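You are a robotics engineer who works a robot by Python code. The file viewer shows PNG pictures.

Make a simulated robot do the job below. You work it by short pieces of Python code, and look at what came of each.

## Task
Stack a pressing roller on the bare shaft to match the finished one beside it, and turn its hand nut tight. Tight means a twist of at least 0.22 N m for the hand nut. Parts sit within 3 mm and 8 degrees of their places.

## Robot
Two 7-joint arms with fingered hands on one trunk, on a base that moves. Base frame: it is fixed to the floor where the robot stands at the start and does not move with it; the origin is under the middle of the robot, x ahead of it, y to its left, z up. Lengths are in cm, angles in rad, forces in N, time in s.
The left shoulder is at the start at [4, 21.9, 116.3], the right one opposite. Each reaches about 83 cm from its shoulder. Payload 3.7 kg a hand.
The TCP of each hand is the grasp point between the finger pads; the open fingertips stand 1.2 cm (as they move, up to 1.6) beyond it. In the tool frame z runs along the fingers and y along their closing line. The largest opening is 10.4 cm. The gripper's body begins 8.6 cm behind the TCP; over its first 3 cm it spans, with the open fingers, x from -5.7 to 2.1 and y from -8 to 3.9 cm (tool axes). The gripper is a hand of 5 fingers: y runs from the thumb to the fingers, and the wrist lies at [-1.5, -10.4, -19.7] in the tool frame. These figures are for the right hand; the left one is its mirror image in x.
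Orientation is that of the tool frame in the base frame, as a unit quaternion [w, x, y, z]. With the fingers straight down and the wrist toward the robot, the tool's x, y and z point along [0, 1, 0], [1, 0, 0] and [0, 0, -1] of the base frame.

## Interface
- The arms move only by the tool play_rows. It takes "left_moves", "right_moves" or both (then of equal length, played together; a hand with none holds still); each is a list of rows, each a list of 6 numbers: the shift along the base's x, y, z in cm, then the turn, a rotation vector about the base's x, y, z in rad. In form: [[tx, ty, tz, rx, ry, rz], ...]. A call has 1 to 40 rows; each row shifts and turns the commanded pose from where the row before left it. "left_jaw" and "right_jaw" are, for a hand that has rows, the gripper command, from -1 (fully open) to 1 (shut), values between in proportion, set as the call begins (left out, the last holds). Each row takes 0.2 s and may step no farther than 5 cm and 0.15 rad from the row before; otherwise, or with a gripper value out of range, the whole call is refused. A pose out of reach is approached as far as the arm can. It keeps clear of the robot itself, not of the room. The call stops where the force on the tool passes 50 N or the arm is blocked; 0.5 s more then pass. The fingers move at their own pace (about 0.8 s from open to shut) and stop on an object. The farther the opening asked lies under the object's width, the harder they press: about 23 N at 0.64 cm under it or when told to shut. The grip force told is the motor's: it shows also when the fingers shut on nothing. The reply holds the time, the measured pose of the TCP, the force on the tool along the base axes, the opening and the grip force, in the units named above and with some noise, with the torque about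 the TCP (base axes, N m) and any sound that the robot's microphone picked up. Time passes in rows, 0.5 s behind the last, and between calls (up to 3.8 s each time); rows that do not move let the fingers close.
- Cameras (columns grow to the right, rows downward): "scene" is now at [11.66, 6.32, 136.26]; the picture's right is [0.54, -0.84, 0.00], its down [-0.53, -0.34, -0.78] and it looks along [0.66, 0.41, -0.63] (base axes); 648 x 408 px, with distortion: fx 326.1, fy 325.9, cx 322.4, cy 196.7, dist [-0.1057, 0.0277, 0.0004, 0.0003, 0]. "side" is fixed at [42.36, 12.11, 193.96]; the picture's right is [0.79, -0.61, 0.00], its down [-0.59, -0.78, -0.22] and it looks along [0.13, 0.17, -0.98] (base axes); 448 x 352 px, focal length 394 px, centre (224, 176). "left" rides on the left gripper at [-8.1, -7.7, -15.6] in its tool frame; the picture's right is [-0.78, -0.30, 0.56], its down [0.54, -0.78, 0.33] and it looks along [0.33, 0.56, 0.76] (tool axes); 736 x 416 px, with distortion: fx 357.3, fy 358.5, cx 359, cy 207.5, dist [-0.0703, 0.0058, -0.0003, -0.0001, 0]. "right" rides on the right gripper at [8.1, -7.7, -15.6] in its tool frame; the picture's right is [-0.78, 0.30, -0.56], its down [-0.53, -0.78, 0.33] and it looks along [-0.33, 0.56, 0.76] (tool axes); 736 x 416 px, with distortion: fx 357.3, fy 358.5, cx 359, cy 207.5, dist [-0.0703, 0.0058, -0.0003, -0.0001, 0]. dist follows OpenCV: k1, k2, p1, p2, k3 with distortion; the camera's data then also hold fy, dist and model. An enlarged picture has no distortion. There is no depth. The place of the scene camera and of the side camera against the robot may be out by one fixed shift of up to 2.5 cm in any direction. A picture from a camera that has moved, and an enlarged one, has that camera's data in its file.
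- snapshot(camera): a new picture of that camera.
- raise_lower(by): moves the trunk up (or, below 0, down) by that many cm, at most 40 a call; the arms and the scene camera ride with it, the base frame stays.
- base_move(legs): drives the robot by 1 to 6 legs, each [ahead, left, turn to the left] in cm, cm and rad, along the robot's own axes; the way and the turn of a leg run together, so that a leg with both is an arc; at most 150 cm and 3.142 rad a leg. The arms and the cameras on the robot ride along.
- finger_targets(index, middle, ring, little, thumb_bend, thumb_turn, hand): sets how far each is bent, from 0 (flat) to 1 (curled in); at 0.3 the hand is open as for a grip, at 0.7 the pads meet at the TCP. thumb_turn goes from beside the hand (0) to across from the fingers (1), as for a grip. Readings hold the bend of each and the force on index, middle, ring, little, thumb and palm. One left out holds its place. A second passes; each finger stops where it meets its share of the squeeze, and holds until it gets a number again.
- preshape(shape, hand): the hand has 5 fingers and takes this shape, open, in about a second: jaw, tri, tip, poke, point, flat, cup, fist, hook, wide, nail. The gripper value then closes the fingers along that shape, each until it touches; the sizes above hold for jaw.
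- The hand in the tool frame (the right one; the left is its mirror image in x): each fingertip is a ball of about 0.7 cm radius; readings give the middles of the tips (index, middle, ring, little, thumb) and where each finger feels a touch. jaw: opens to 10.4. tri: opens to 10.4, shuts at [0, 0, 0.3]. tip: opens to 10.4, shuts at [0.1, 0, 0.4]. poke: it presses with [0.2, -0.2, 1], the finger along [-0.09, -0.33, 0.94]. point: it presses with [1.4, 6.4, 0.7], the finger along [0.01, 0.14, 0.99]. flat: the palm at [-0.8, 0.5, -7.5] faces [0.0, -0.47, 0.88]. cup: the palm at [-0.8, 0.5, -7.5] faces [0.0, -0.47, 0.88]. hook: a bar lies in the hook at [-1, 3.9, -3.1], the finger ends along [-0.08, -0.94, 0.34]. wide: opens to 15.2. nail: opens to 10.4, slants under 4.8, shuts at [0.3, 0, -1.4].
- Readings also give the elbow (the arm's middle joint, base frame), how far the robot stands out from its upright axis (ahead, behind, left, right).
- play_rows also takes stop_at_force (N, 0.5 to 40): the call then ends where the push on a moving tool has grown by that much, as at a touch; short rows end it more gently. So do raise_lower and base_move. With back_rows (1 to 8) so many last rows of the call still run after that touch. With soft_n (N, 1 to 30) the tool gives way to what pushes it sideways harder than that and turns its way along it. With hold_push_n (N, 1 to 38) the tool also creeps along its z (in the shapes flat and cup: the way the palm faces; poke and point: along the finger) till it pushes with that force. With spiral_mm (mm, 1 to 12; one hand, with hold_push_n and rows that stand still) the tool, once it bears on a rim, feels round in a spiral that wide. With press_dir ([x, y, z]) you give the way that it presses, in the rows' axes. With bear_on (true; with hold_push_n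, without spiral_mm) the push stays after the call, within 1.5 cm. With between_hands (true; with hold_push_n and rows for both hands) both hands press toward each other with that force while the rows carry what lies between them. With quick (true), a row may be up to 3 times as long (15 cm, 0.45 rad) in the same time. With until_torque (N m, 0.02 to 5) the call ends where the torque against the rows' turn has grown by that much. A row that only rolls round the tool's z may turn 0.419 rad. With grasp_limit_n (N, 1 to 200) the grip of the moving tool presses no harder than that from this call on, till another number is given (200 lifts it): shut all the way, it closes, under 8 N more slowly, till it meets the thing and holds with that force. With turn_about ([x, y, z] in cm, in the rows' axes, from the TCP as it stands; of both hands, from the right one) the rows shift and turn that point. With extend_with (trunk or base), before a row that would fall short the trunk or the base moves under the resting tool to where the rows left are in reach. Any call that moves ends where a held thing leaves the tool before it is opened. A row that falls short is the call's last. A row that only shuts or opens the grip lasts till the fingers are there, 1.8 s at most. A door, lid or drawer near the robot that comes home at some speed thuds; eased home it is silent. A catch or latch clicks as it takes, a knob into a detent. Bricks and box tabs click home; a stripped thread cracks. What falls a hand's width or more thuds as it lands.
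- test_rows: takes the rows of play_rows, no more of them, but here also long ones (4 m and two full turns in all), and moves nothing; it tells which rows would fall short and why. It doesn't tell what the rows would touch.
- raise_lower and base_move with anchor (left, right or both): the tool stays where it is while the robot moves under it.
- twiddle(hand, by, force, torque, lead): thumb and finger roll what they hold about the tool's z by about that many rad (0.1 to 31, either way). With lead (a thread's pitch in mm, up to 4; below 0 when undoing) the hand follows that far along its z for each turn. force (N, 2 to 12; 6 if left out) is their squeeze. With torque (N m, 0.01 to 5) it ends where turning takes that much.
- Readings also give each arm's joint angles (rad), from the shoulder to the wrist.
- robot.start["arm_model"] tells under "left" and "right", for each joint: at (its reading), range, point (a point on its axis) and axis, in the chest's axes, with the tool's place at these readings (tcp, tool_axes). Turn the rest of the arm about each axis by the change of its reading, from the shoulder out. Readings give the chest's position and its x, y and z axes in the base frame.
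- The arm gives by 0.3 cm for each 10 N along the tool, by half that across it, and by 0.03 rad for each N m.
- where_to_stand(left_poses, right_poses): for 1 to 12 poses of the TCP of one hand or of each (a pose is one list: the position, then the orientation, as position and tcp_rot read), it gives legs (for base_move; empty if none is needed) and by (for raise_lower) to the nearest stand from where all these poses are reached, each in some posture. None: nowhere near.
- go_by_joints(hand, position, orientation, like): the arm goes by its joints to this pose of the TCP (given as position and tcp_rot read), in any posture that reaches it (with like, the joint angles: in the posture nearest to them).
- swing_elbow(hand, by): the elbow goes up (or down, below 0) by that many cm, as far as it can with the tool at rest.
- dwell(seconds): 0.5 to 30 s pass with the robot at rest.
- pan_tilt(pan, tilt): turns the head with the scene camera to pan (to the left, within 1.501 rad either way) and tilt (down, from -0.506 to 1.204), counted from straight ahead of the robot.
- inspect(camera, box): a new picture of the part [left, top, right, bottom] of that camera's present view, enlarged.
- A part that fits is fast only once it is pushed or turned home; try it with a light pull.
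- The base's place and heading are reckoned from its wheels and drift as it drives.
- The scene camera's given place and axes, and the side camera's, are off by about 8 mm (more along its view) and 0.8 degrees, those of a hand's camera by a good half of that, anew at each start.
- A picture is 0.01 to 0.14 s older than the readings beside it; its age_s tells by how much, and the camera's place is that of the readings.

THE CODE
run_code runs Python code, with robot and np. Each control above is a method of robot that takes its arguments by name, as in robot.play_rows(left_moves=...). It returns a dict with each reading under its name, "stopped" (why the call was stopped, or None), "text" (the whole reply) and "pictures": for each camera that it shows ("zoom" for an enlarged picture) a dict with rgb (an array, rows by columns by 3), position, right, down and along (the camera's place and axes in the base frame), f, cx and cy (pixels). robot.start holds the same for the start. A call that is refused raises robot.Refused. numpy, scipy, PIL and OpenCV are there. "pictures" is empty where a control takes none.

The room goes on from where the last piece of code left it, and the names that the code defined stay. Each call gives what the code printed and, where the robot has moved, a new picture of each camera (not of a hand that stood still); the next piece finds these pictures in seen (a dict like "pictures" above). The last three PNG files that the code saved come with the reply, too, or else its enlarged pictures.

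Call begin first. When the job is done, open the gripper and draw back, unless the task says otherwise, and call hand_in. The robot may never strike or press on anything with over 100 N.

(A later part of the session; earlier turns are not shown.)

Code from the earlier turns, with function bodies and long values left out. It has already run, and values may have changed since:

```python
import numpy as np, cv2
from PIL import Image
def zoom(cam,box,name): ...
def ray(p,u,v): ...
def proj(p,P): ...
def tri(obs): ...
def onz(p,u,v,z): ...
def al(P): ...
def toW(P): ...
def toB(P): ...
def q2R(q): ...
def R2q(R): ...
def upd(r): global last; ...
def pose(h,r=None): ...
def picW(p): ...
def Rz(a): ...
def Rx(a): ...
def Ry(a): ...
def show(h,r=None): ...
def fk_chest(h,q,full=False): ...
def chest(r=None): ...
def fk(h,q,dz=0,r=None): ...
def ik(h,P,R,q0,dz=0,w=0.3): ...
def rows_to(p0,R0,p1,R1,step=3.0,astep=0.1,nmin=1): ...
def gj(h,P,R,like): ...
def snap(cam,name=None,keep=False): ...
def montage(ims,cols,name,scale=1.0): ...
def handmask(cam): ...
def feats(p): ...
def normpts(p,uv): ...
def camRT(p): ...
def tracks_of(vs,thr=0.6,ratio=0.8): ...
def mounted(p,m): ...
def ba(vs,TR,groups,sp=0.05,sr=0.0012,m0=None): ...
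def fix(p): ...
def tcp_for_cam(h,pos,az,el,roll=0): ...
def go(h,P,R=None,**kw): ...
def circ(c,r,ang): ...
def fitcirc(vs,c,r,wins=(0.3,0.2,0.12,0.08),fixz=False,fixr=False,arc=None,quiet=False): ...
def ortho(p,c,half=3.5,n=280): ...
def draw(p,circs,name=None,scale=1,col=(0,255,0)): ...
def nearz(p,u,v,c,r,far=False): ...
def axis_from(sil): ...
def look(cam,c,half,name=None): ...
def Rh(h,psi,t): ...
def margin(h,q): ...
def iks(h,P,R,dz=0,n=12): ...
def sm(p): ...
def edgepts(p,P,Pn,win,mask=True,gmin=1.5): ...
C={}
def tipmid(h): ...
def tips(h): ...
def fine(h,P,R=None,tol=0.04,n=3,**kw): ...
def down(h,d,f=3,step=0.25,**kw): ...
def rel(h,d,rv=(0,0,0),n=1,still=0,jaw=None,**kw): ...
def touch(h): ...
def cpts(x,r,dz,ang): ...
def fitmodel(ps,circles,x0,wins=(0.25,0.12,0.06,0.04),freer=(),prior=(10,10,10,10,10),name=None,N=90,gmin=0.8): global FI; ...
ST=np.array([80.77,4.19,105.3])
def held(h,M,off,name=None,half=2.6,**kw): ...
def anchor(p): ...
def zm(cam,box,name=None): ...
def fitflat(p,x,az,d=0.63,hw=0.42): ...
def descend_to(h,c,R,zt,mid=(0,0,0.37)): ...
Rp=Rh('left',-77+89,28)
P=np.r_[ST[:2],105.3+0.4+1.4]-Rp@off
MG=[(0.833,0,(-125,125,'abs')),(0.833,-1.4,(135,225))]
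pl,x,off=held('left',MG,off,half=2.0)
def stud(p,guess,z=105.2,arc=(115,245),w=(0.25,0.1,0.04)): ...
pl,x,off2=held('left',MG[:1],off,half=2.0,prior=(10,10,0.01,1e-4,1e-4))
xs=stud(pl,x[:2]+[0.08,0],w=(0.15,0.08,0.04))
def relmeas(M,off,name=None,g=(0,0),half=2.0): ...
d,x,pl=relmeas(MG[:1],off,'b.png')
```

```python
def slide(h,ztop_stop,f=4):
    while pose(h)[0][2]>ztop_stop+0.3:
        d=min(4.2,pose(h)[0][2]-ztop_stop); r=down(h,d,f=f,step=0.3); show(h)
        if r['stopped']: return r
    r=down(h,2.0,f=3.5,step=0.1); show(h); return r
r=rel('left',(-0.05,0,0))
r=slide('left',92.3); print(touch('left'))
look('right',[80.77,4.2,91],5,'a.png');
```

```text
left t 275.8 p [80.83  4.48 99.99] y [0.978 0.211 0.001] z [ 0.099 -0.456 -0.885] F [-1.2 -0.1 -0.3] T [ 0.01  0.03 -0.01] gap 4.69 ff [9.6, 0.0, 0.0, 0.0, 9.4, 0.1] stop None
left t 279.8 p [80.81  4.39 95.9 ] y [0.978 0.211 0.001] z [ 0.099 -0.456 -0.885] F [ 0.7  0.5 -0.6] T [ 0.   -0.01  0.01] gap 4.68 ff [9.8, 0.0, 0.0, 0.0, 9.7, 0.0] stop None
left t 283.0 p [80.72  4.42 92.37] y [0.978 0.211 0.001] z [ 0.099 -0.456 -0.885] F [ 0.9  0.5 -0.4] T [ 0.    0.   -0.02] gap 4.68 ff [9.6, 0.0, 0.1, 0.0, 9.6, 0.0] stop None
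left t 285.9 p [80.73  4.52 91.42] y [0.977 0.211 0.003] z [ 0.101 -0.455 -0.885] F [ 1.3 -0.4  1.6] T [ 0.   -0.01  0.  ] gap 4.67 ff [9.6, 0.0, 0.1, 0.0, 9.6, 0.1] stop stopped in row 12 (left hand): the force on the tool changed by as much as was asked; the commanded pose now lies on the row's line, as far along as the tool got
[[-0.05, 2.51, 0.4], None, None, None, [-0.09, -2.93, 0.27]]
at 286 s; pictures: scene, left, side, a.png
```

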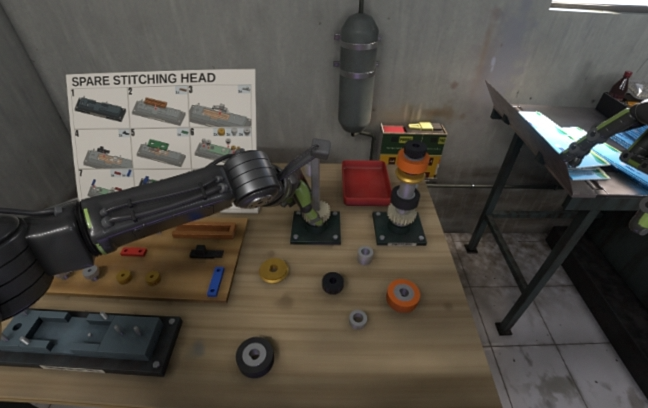

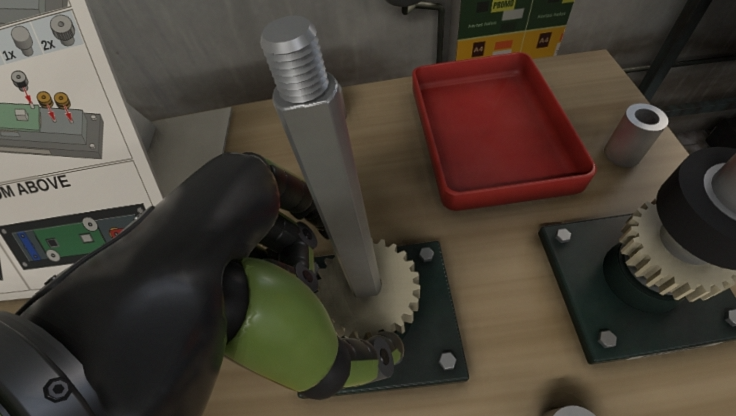

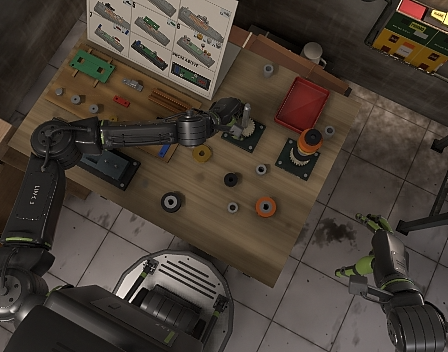

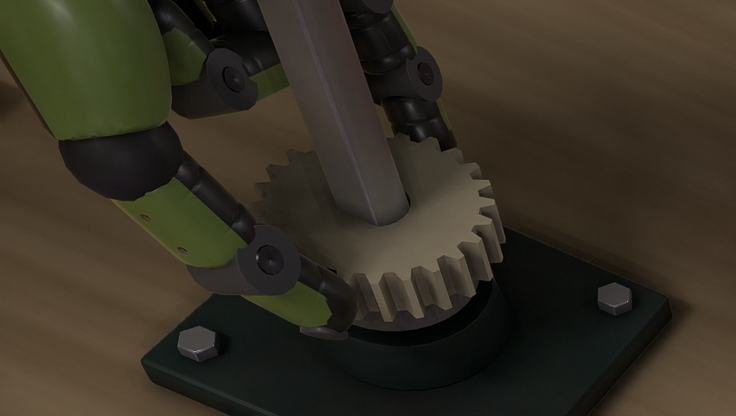

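```python
def leave(jaw,h='left',ztop=109):
    r=rel(h,(0,0,0),jaw=jaw,still=3); show(h)
    z=pose(h)[0][2]
    r=rel(h,(0,0.2,2.5),n=4,stop_at_force=6)
    if r['stopped']: print(r['stopped']); return r
    dz=ztop-z-2.5
    if dz>0: r=rel(h,(0,0.2,dz),n=int(np.ceil(dz/1.6)))
    show(h); return r
leave(-0.45)
s=C['s2']; Rs2=Rh('left',15,28)
r=go('left',(70,-3,108),Rs2,jaw=0.0)
r=go('left',np.array([s[0],s[1],91])-Rs2@[0,0,0.37],Rs2,step=2,still=2); show('left'); print(toW(r['left_elbow']))
MS=lambda L:[(1.4,0,None),(0.833,0,None)]
pg=look('left',s[:3],3.0); x=fitmodel([pg],MS(2.2),s[:3],wins=(0.25,0.1,0.05),prior=(10,10,1e-4,1e-4,1e-4),name='a.png')
look('right',[76,-1,93],11,'b.png');
```

```text
left t 290.1 p [80.73  4.52 91.37] y [0.978 0.211 0.001] z [ 0.099 -0.456 -0.885] F [0.3 0.4 0.2] T [-0.02  0.01  0.03] gap 7.83 ff [0.1, 0.0, 0.1, 0.0, 0.0, 0.0] stop None
left t 294.4 p [ 80.89   4.88 109.01] y [0.978 0.211 0.001] z [ 0.099 -0.456 -0.885] F [-0.4  0.8  0.6] T [-0.04 -0.    0.  ] gap 7.83 ff [0.1, 0.0, 0.0, 0.0, 0.0, 0.1] stop None
left t 298.3 p [72.48 -4.7  91.08] y [ 0.965  0.261 -0.004] z [ 0.119 -0.453 -0.883] F [-0.5  0.1  0.1] T [-0.    0.02  0.  ] gap 5.14 ff [0.1, 0.0, 0.0, 0.0, 0.0, 0.1] stop None
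[ 52.854  31.64  109.91 ]
  c [72.694 -5.012 88.139] tilt [-0.  0.] r [] inl 177 / 180
at 300 s; pictures: scene, left, side, a.png, b.png
```

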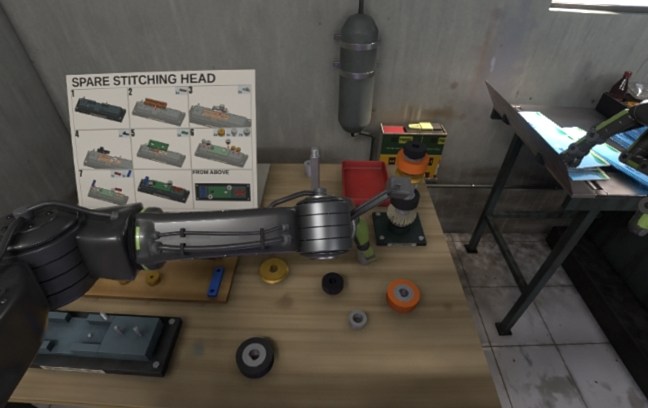

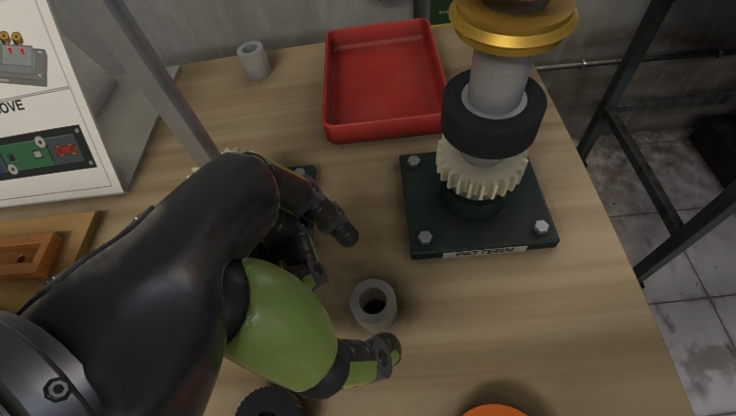

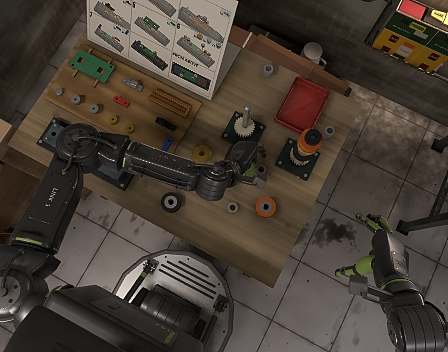

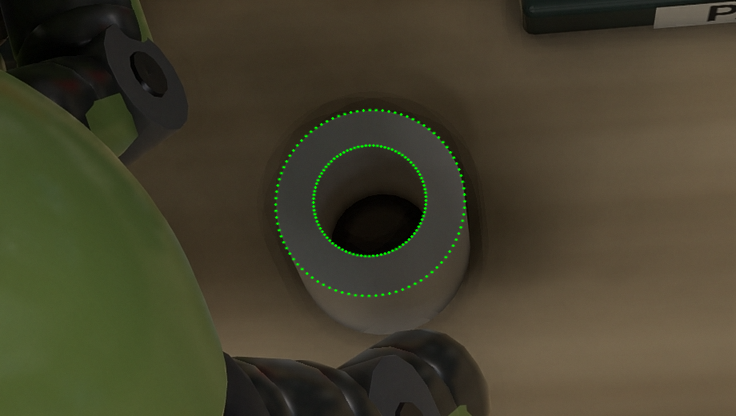

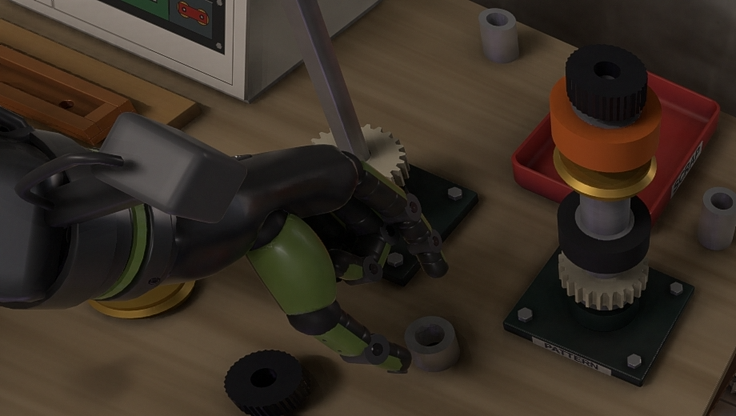

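```python
def pick(M,x,R,zt,ztop,jaw_pre,force=10,mid=(0,-0.15,0.37),lift=3,h='left',half=3.0):
    r=descend_to(h,x,R,zt,mid)
    if r['stopped']: print(r['stopped']); return None
    pg=look(h,np.r_[x[:2],ztop],half); xx=fitmodel([pg],M,np.r_[x[:2],ztop],wins=(0.25,0.1,0.05),prior=(10,10,1e-4,1e-4,1e-4))
    P,Rr=pose(h); d=xx[:2]-(P+Rr@np.array(mid))[:2]; print('  residual',d)
    if np.linalg.norm(d)>0.5: return None
    r=rel(h,(d[0],d[1],0),jaw=jaw_pre,still=2)
    r=rel(h,(0,0,0),jaw=1,still=6,grasp_limit_n=force); show(h); print(r[h+'_fingertips'],touch(h),r[h+'_gripper_force'])
    P,Rr=pose(h); off=(np.r_[xx[:2],ztop]-P)@Rr
    r=rel(h,(0,0,lift),n=5,still=1); show(h)
    return off
off=pick(MS(2.2),x,Rs2,87.45,88.15,0.2)
MS2=[(1.4,0,None),(0.833,0,None),(0.833,-2.2,(150,210)),(1.4,-2.2,(-70,70))]
pl,x,off=held('left',MS2,off,'a.png'); print(off)
```

```text
left t 303.9 p [72.67 -4.9  87.78] y [ 0.965  0.261 -0.004] z [ 0.119 -0.453 -0.883] F [-0.1 -0.5  0.2] T [0.01 0.   0.  ] gap 5.14 ff [0.0, 0.1, 0.0, 0.0, 0.0, 0.0] stop None
[[75.948 -4.178 87.365]
 [69.427 -5.958 87.524]] None
  c [72.708 -4.932 88.15 ] tilt [-0.  0.] r [] inl 171 / 180
  residual [0.134 0.173]
left t 308.2 p [72.78 -4.82 87.79] y [ 0.965  0.261 -0.004] z [ 0.119 -0.453 -0.883] F [ 0.1 -0.5  0. ] T [-0.05  0.01 -0.02] gap 2.29 ff [9.1, 0.0, 0.1, 0.0, 9.3, 0.0] stop None
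[[0.01, 1.84, 0.37], [0.89, -0.29, -5.96], [2.5, -0.44, -6.54], [3.7, -0.59, -6.97], [-0.01, -1.92, 0.27]] [[-0.12, 1.23, 0.39], None, None, None, [-0.05, -1.39, 0.32]] 10.5
left t 309.7 p [72.92 -4.53 90.79] y [ 0.965  0.261 -0.004] z [ 0.119 -0.453 -0.883] F [-0.7 -0.9 -0.3] T [-0.02  0.01  0.01] gap 2.29 ff [9.1, 0.0, 0.0, 0.0, 9.2, 0.0] stop None
  c [73.097 -4.703 91.164] tilt [0.1  0.44] r [] inl 216 / 222
[-0.365  0.124 -0.23 ]
at 310 s; pictures: scene, left, side, a.png
```

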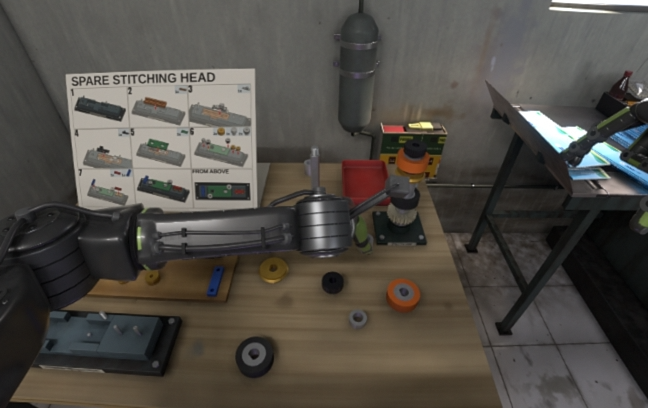

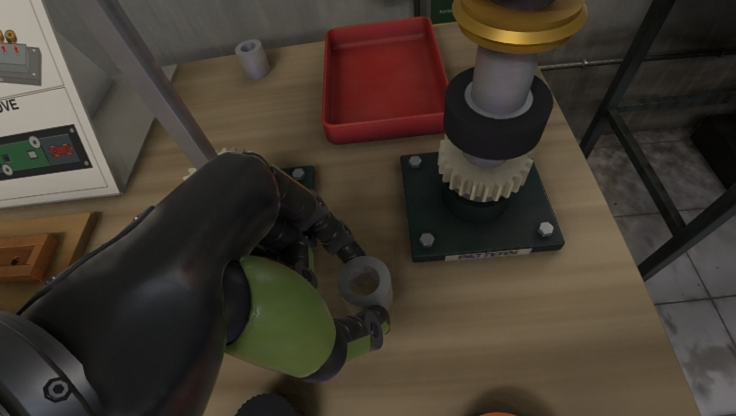

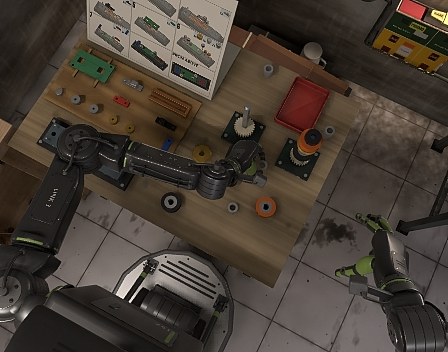

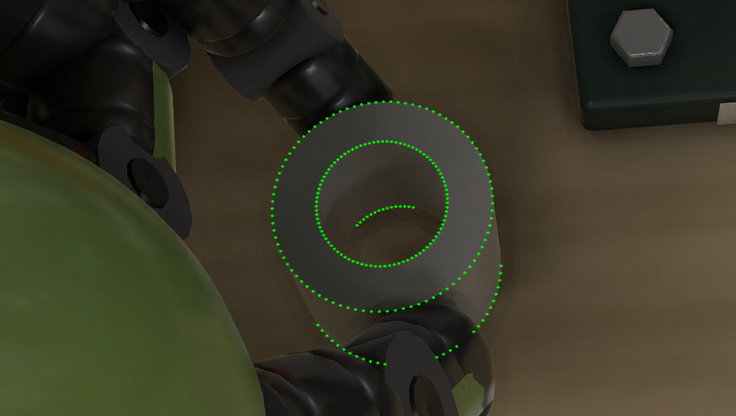

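```python
r=go('left',(71.5,-3,111),Rs2)
ST=np.array([80.79,4.28,105.3])
Rp=Rh('left',12,28)
r=go('left',np.r_[ST[:2],111]-Rp@off,Rp,step=2,still=1)
r=go('left',np.r_[ST[:2],105.3+0.3+2.2]-Rp@off,Rp,step=1,still=2); show('left')
pl,x,off=held('left',MS2,off,half=2.0); print(off)
draw(pl,[np.r_[x[:2],105.2,0.6]],'a.png');
r=down('left',1.3,f=3,step=0.12); show('left')
d,x,pl=relmeas(MS2[:2],off,'b.png')
```

```text
left t 317.4 p [ 80.93   4.64 107.24] y [ 0.979  0.203 -0.001] z [ 0.094 -0.459 -0.884] F [-0.2  0.3 -0.4] T [ 0.04  0.02 -0.03] gap 2.29 ff [9.0, 0.1, 0.0, 0.0, 9.2, 0.0] stop None
  c [ 81.102   4.448 107.611] tilt [0.28 0.34] r [] inl 208 / 214
[-0.374  0.133 -0.222]
left t 321.2 p [ 80.75   4.56 105.98] y [ 0.98   0.201 -0.   ] z [ 0.094 -0.458 -0.884] F [0.7 0.5 0.2] T [ 0.    0.   -0.01] gap 2.29 ff [9.0, 0.0, 0.0, 0.0, 9.1, 0.1] stop None
  c [ 80.929   4.366 106.345] tilt [0. 0.] r [] inl 174 / 178
  c [ 80.834   4.28  105.2  ] tilt [-0.  0.] r [] inl 55 / 57
  stud-hole [-0.095 -0.086]
at 322 s; pictures: scene, left, side, a.png, b.png
```

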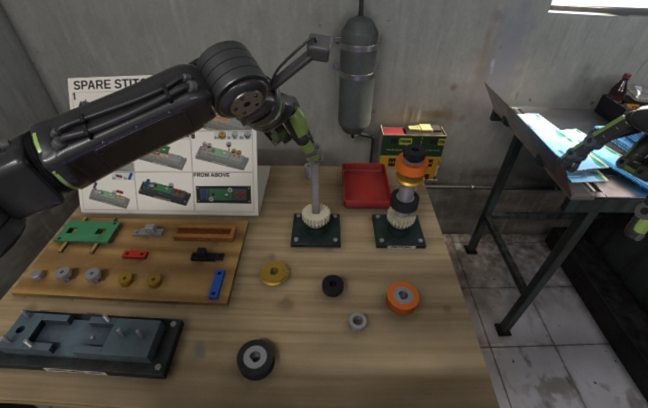

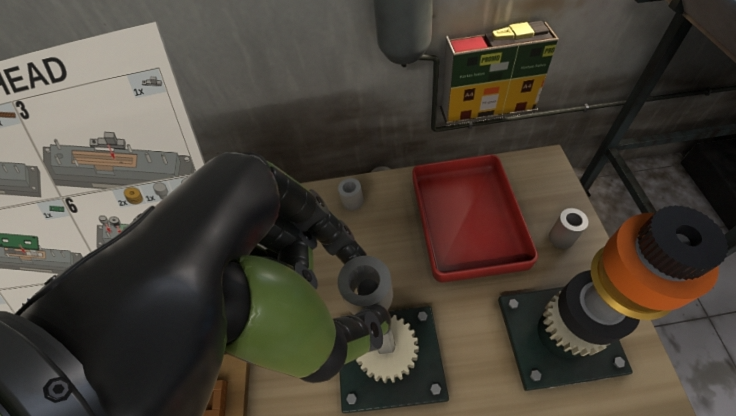

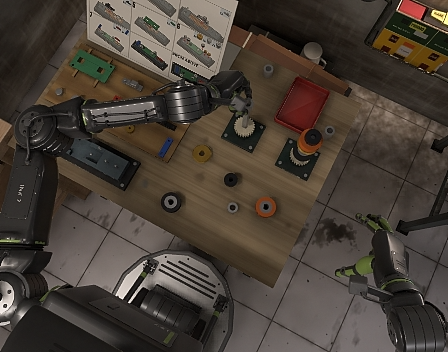

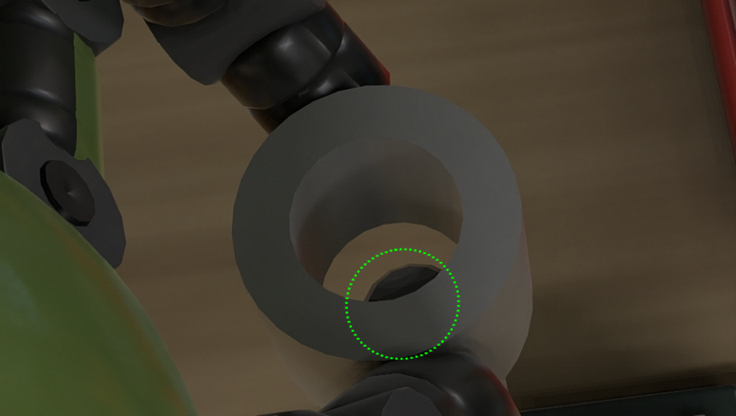

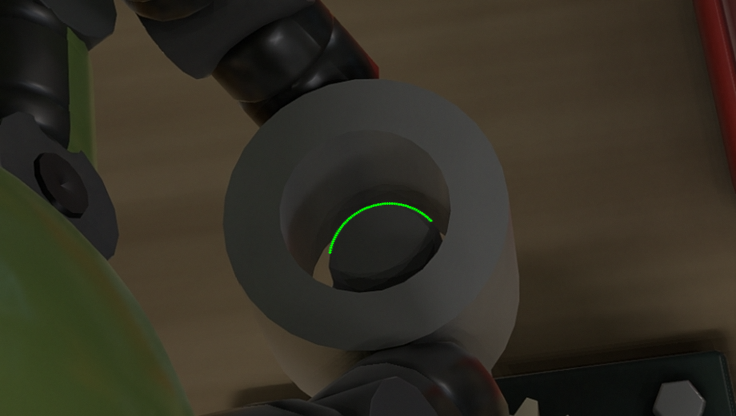

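```python
r=rel('left',(d[0],d[1],0),still=2); d,x,pl=relmeas(MS2[:2],off,'b.png')
r=down('left',1.4,f=3,step=0.08); show('left')
if not r['stopped']:
    r=slide('left',94.2); print(touch('left'))
look('right',pose('left')[0],5,'a.png');
```

```text
c [ 80.783   4.238 106.351] tilt [0. 0.] r [] inl 177 / 180
  c [ 80.846   4.268 105.2  ] tilt [0. 0.] r [] inl 57 / 57
  stud-hole [0.063 0.03 ]
left t 329.3 p [ 80.45   4.48 104.44] y [ 0.979  0.204 -0.001] z [ 0.094 -0.458 -0.884] F [ 0.2 -0.7 -0.6] T [-0.02  0.01 -0.01] gap 2.29 ff [9.1, 0.1, 0.0, 0.1, 8.8, 0.0] stop None
left t 332.9 p [ 80.76   4.49 100.24] y [0.979 0.204 0.002] z [ 0.097 -0.458 -0.883] F [-0.1  0.   0.1] T [-0.04 -0.02 -0.01] gap 2.28 ff [8.8, 0.0, 0.0, 0.0, 9.1, 0.0] stop None
left t 336.3 p [80.5   4.48 96.18] y [ 0.98   0.201 -0.   ] z [ 0.094 -0.458 -0.884] F [-0.7 -1.9  0.5] T [-0.04 -0.    0.01] gap 2.28 ff [8.8, 0.0, 0.0, 0.1, 9.0, 0.1] stop None
left t 338.3 p [80.38  4.53 94.17] y [0.979 0.204 0.001] z [ 0.096 -0.457 -0.884] F [ 0.8  0.4 -0.3] T [ 0.01 -0.02  0.  ] gap 2.31 ff [8.6, 0.0, 0.0, 0.0, 8.0, 0.0] stop None
left t 341.5 p [80.63  4.49 93.25] y [0.979 0.204 0.003] z [ 0.097 -0.456 -0.884] F [-0.3  0.   1.9] T [-0.05  0.02 -0.02] gap 2.23 ff [8.2, 0.0, 0.0, 0.0, 8.1, 0.1] stop stopped in row 13 (left hand): the force on the tool changed by as much as was asked; the commanded pose now lies on the row's line, as far along as the tool got
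[[-0.1, 1.28, 0.4], None, None, None, [0.15, -1.41, 0.16]]
at 342 s; pictures: scene, left, side, b.png, a.png
```

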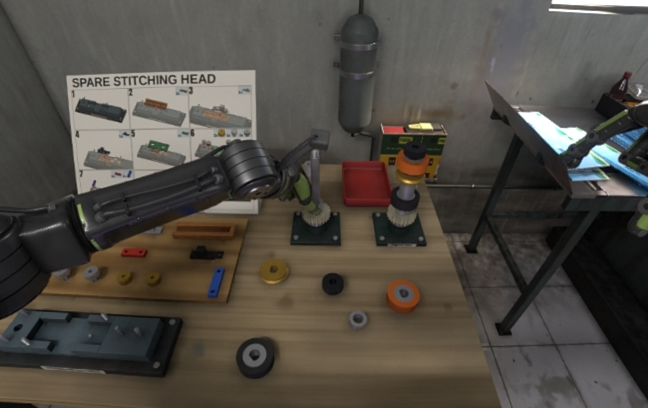

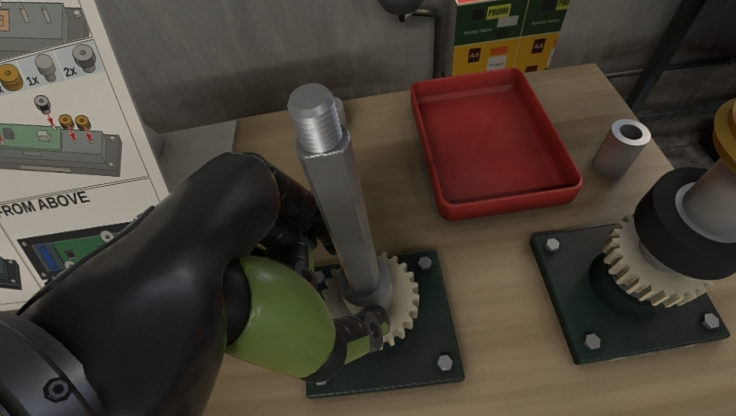

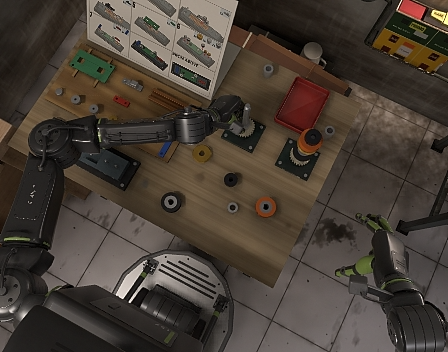

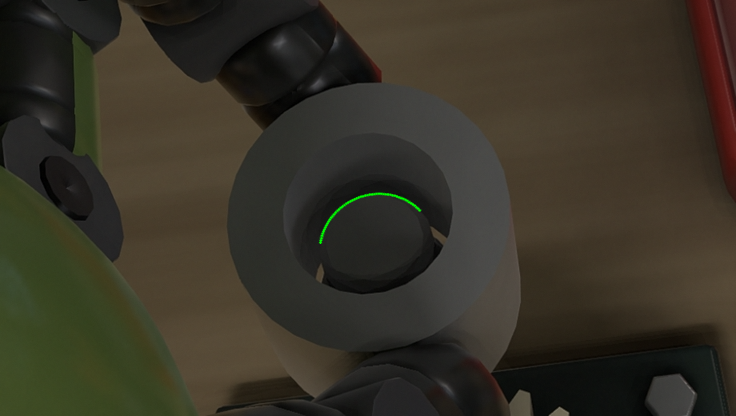

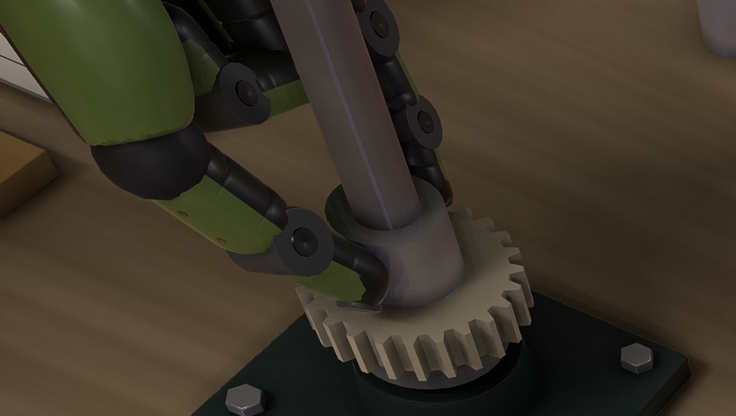

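```python
leave(0.0)
k=C['black']; Rk=Rh('left',-33,28)
r=go('left',(62,10,106),Rh('left',-15,28),jaw=-0.45)
r=go('left',np.array([k[0],k[1],90.5])-Rk@[0,0,0.37],Rk,step=2,still=2); show('left'); print(toW(r['left_elbow']),r['left_joint angles'])
pg=look('left',k[:3],3.3)
x=fitmodel([pg],[(2.7,0,None),(1.73,0,None),(0.833,0,(134+55,134+305,'abs'))],[k[0],k[1],87.95],wins=(0.25,0.1,0.05),freer=(1,),prior=(10,10,1e-4,1e-4,1e-4),name='a.png'); az=fitflat(pg,x,134)
```

```text
left t 345.6 p [80.45  4.55 93.33] y [0.979 0.204 0.001] z [ 0.096 -0.457 -0.884] F [-0.5  0.5 -0.2] T [-0.   -0.01 -0.01] gap 5.25 ff [0.1, 0.1, 0.1, 0.0, 0.1, 0.1] stop None
left t 349.4 p [ 80.64   5.06 108.79] y [ 0.979  0.204 -0.   ] z [ 0.095 -0.456 -0.885] F [ 0.  -0.2 -0.3] T [0.01 0.   0.02] gap 5.25 ff [0.0, 0.1, 0.1, 0.1, 0.0, 0.0] stop None
left t 354.1 p [53.58 12.78 91.03] y [ 0.839 -0.544  0.005] z [-0.253 -0.399 -0.881] F [ 0.4  0.6 -1.6] T [0.03 0.01 0.  ] gap 7.57 ff [0.0, 0.0, 0.1, 0.0, 0.1, 0.0] stop None
[ 36.013  52.735 110.15 ] [1.114, 1.147, -1.395, 2.272, 1.285, -0.71, 0.707]
  c [53.652 12.699 87.95 ] tilt [0. 0.] r [1.701] inl 210 / 238
  flat az 134.32 d 0.631 n 30 med 0.0004
at 354 s; pictures: scene, left, side, a.png
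```

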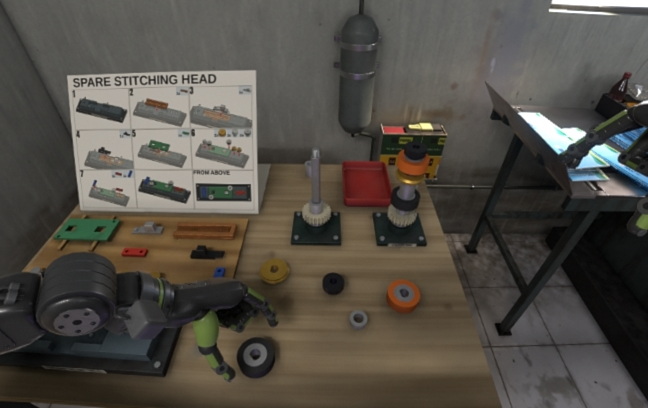

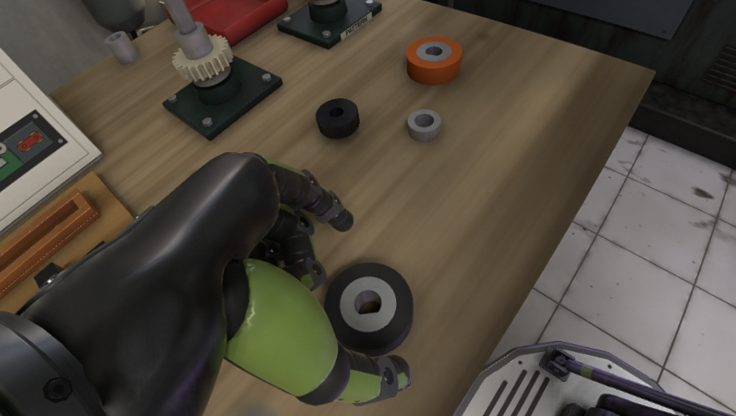

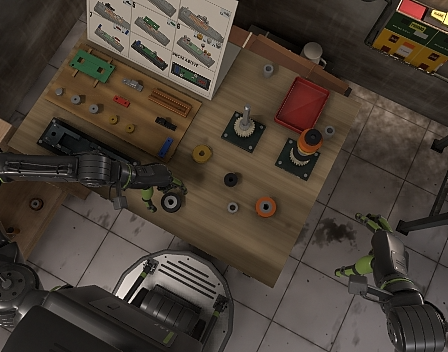

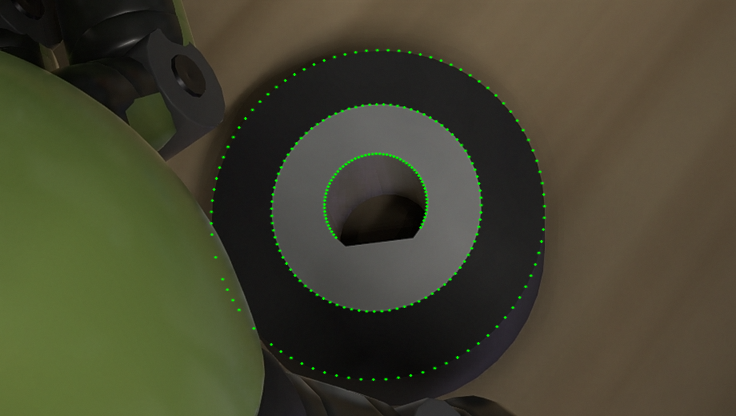

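```python
def MW(az,L=2.0,bottom=True):
    m=[(2.7,0,None),(1.7,0,None),(0.833,0,(az+55,az+305,'abs'))]
    return m+[(0.833,-L,(145,215))] if bottom else m
off=pick(MW(134,bottom=False),x,Rk,87.3,87.95,-0.25,force=12,half=3.3)
pl,x,off=held('left',MW(134),off,'a.png',half=3.2); print(off); az=fitflat(pl,x,134)
psi0=np.degrees(np.arctan2(pose('left')[1][1,1],pose('left')[1][0,1])); Rp=Rh('left',psi0+179-az,28); print(psi0+179-az)
r=go('left',(58,10,102),Rh('left',-20,28))
r=go('left',(72,5,111),Rp)
ST=np.array([80.81,4.28,105.3])
r=go('left',np.r_[ST[:2],110]-Rp@off,Rp,step=2,still=1)
r=go('left',np.r_[ST[:2]-[0.08,0],105.3+0.3+2.0]-Rp@off,Rp,step=1,still=2); show('left')
pl,x,off=held('left',MW(179),off,half=2.8); print(off); az=fitflat(pl,x,179)
draw(pl,[np.r_[x[:2],105.2,0.6]],'b.png');
```

```text
left t 358.7 p [53.92 12.74 87.5 ] y [ 0.839 -0.545 -0.003] z [-0.255 -0.388 -0.886] F [ 0.3 -0.4 -1. ] T [ 0.01 -0.    0.04] gap 7.57 ff [0.0, 0.1, 0.0, 0.0, 0.1, 0.0] stop None
[[57.453 10.213 87.126]
 [49.843 15.258 87.228]] None
  c [53.652 12.77  87.95 ] tilt [0. 0.] r [] inl 178 / 239
  residual [-0.045  0.096]
left t 363.4 p [53.83 12.73 87.52] y [ 0.84  -0.542 -0.003] z [-0.255 -0.39  -0.885] F [-0.4 -0.   0.5] T [ 0.02 -0.01 -0.02] gap 4.7 ff [11.1, 0.0, 0.0, 0.1, 11.1, 0.0] stop None
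[[-0.12, 3.05, 0.48], [0.87, -0.33, -5.8], [2.5, -0.54, -6.47], [3.55, -0.61, -7.02], [0.01, -3.08, 0.26]] [[-0.14, 2.68, 0.44], None, None, None, [-0.01, -2.61, 0.34]] 12.0
left t 364.8 p [53.77 12.82 90.56] y [ 0.841 -0.542 -0.   ] z [-0.252 -0.39  -0.886] F [0.2 0.  0. ] T [ 0.01 -0.02 -0.03] gap 4.67 ff [11.2, 0.0, 0.0, 0.0, 11.0, 0.0] stop None
  c [53.85  12.709 90.998] tilt [-0.03  0.22] r [] inl 213 / 253
[-0.246  0.128 -0.366]
  flat az 134.43 d 0.634 n 30 med 0.0004
11.76610715432551
left t 373.3 p [ 80.27   4.51 107.22] y [ 0.98   0.201 -0.001] z [ 0.093 -0.461 -0.883] F [ 0.2  0.  -0.5] T [-0.01 -0.02  0.03] gap 4.65 ff [11.1, 0.1, 0.0, 0.0, 11.2, 0.1] stop None
  c [ 80.404   4.526 107.63 ] tilt [-0.1 -0.2] r [] inl 210 / 250
[-0.204  0.129 -0.356]
  flat az 178.32 d 0.637 n 30 med 0.0002
at 374 s; pictures: scene, left, side, a.png, b.png
```

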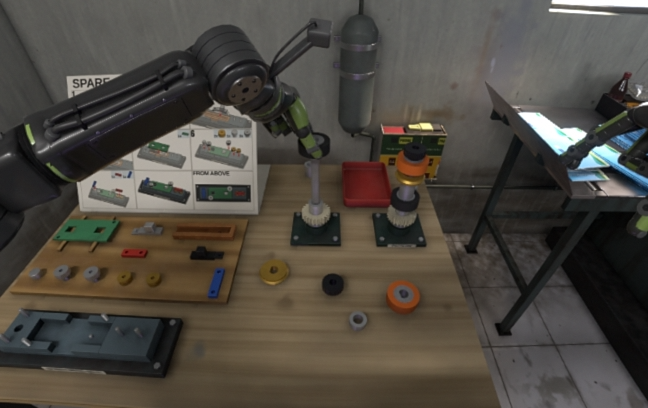

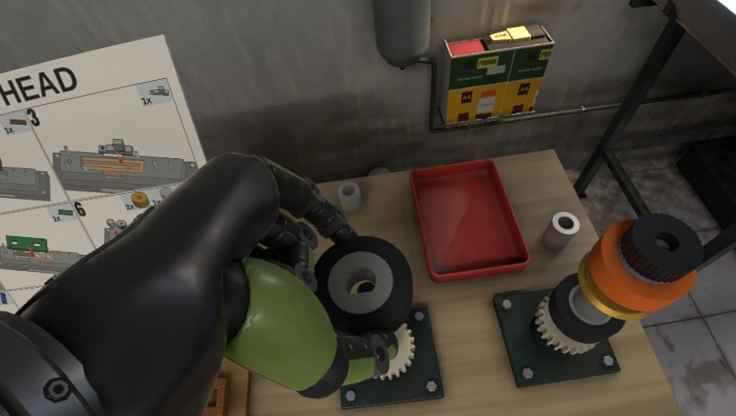

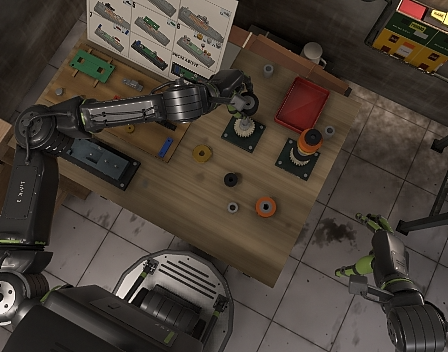

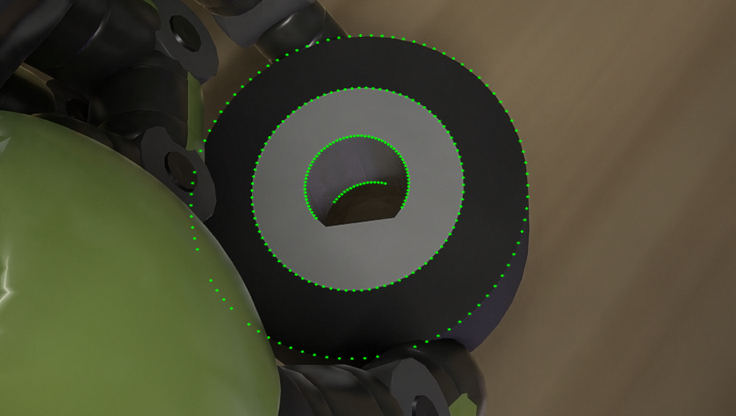

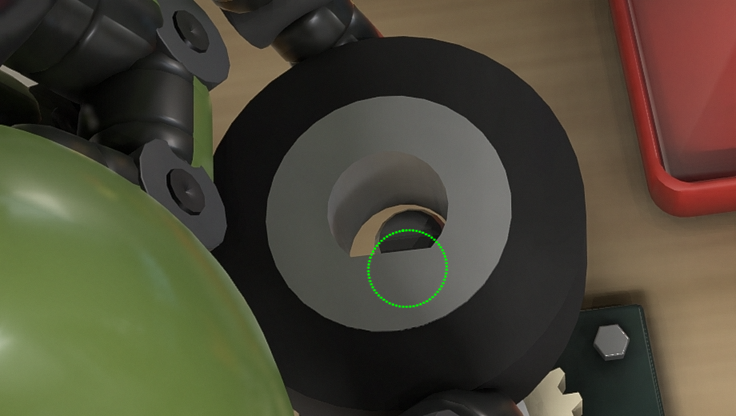

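```python
xs=stud(pl,ST,arc=(135,225),w=(0.2,0.1,0.04)); d=xs[:2]-x[:2]; print(d); Image.fromarray(FI[0]).save('c.png')
r=rel('left',(d[0]-0.1,d[1],0),rv=(0,0,0.6),still=2); show('left')
pl,x,o=held('left',MW(179),off,half=2.4); xs=stud(pl,x[:2]+[0.1,0],arc=(135,225),w=(0.2,0.1,0.04)); d=xs[:2]-x[:2]; print(d); Image.fromarray(FI[0]).save('a.png')
if np.linalg.norm(d-[0.1,0])<0.13:
    r=down('left',1.3,f=3,step=0.12); show('left')
    d,x,pl=relmeas(MW(179,bottom=False),off,'b.png',g=(0.08,0))
```

```text
c [ 80.757   4.359 105.2  ] tilt [-0.  0.] r [] inl 20 / 38
[ 0.353 -0.167]
left t 376.8 p [ 80.54   4.31 107.19] y [ 0.977  0.211 -0.004] z [ 0.096 -0.46  -0.882] F [-0.6 -0.4  0. ] T [-0.04  0.02 -0.01] gap 4.65 ff [10.9, 0.0, 0.0, 0.0, 10.9, 0.0] stop None
  c [ 80.676   4.265 107.624] tilt [-0.7   0.42] r [] inl 209 / 237
  c [ 80.7     4.406 105.2  ] tilt [0. 0.] r [] inl 38 / 40
[0.024 0.141]
at 377 s; pictures: scene, left, side, c.png, a.png
```

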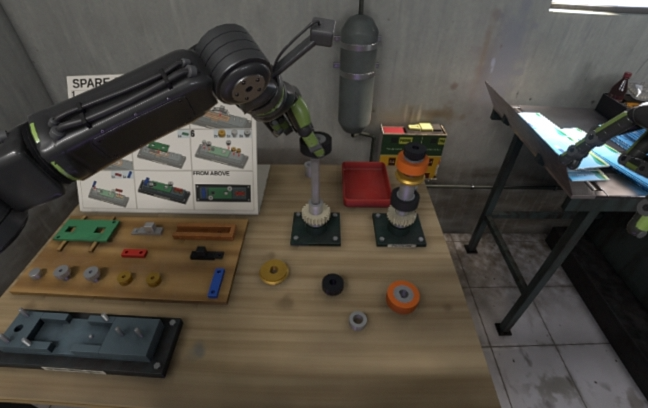

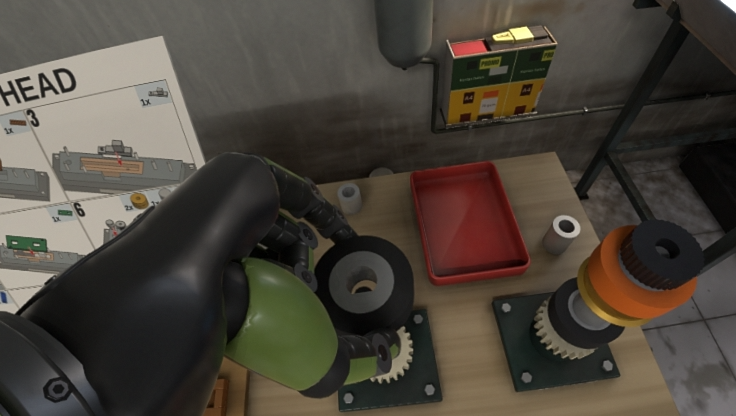

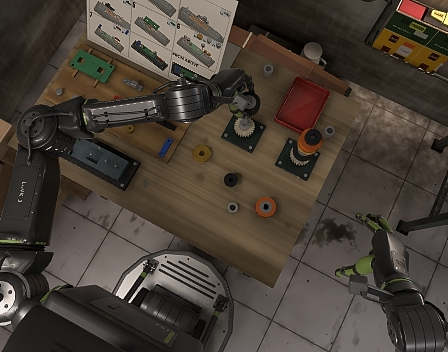

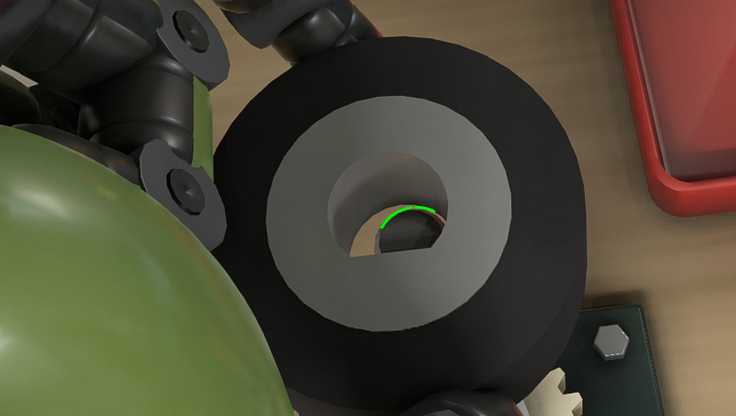

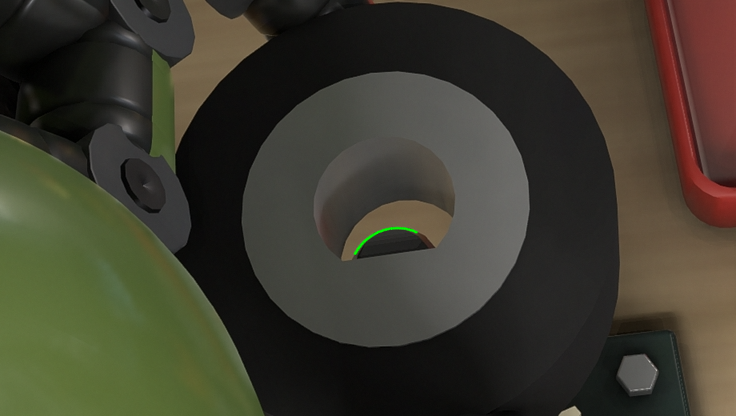

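```python
r=rel('left',(d[0]-0.09,d[1]*0.85,0),still=2); show('left')
r=down('left',1.3,f=3,step=0.12); show('left')
d,x,pl=relmeas(MW(179,bottom=False),off,'b.png',g=(0.08,0))
```

```text
left t 379.8 p [ 80.45   4.25 107.08] y [ 0.977  0.211 -0.004] z [ 0.096 -0.46  -0.882] F [-0.8 -0.4  0.4] T [-0.03 -0.01 -0.01] gap 4.65 ff [11.1, 0.1, 0.0, 0.0, 11.1, 0.0] stop None
left t 382.6 p [ 80.52   4.22 105.75] y [ 0.977  0.211 -0.004] z [ 0.096 -0.46  -0.882] F [-0.   0.1 -1.4] T [-0.05 -0.02  0.01] gap 4.65 ff [11.2, 0.0, 0.0, 0.0, 11.1, 0.1] stop None
  c [ 80.654   4.216 106.154] tilt [-0.  0.] r [] inl 182 / 201
  c [ 80.753   4.198 105.2  ] tilt [ 0. -0.] r [] inl 53 / 57
  stud-hole [ 0.1   -0.018]
at 383 s; pictures: scene, left, side, b.png
```

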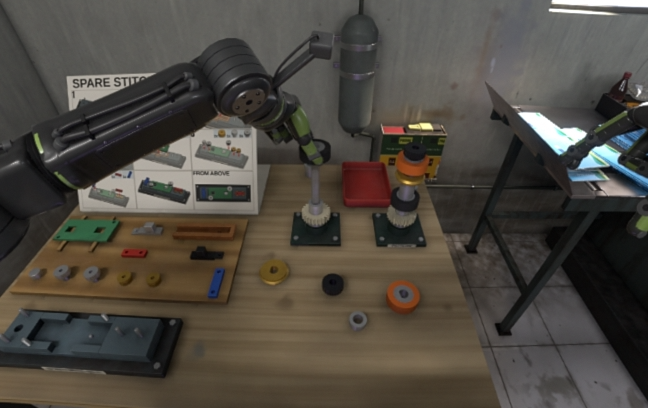

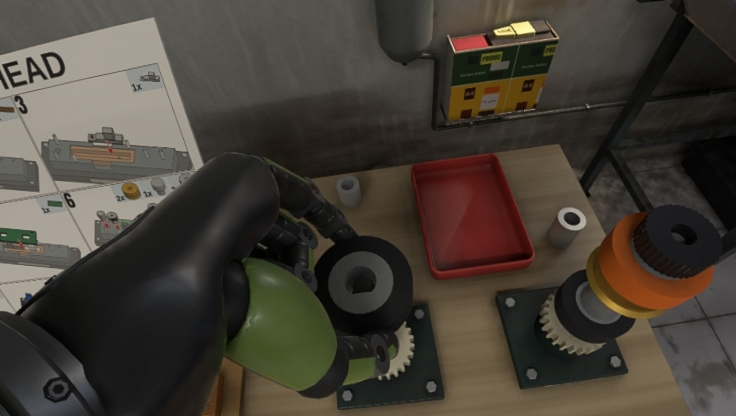

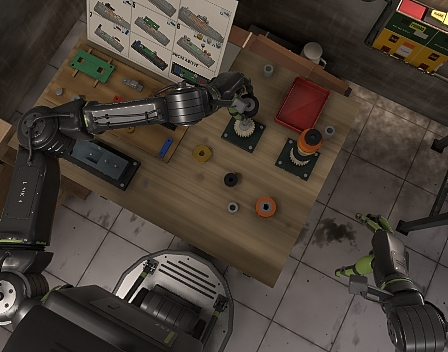

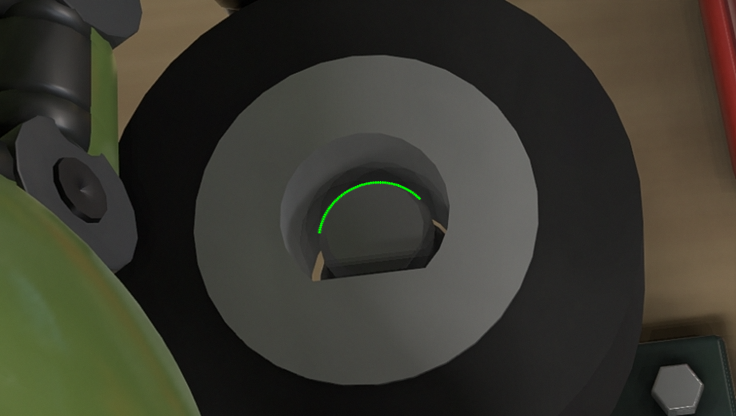

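```python
r=rel('left',(d[0]*0.75,d[1],0),still=2); d,x,pl=relmeas(MW(179,bottom=False),off,'b.png')
r=down('left',1.4,f=3,step=0.08); show('left')
if not r['stopped']:
    r=slide('left',96.2); print(touch('left'))
look('right',pose('left')[0],5,'a.png');
```

```text
c [ 80.791   4.281 106.298] tilt [-0.  0.] r [] inl 181 / 203
  c [ 80.871   4.281 105.2  ] tilt [0. 0.] r [] inl 57 / 57
  stud-hole [0.08 0.  ]
left t 391.1 p [ 80.41   4.18 104.46] y [ 0.977  0.211 -0.004] z [ 0.096 -0.46  -0.882] F [ 3.   0.4 -1.9] T [-0.03 -0.01 -0.02] gap 4.67 ff [12.5, 0.0, 0.0, 0.0, 10.4, 0.1] stop None
left t 394.7 p [ 80.51   4.35 100.44] y [ 0.978  0.21  -0.002] z [ 0.097 -0.459 -0.883] F [2.5 0.3 0.3] T [-0.   -0.03 -0.01] gap 4.67 ff [12.9, 0.1, 0.0, 0.1, 9.9, 0.0] stop None
left t 398.0 p [80.41  4.31 96.28] y [ 0.978  0.209 -0.004] z [ 0.094 -0.459 -0.883] F [ 3.4 -0.3  0.2] T [ 0.02 -0.01  0.01] gap 4.69 ff [12.7, 0.1, 0.0, 0.0, 10.4, 0.0] stop None
left t 401.1 p [80.39  4.24 95.38] y [ 0.978  0.209 -0.004] z [ 0.094 -0.459 -0.883] F [ 1.5 -1.1  1.4] T [-0.04 -0.04  0.  ] gap 4.62 ff [12.1, 0.0, 0.0, 0.0, 11.1, 0.1] stop stopped in row 12 (left hand): the force on the tool changed by as much as was asked; the commanded pose now lies on the row's line, as far along as the tool got
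[[0.01, 2.65, 0.41], None, None, None, [0.04, -2.48, 0.34]]
at 401 s; pictures: scene, left, side, b.png, a.png
```

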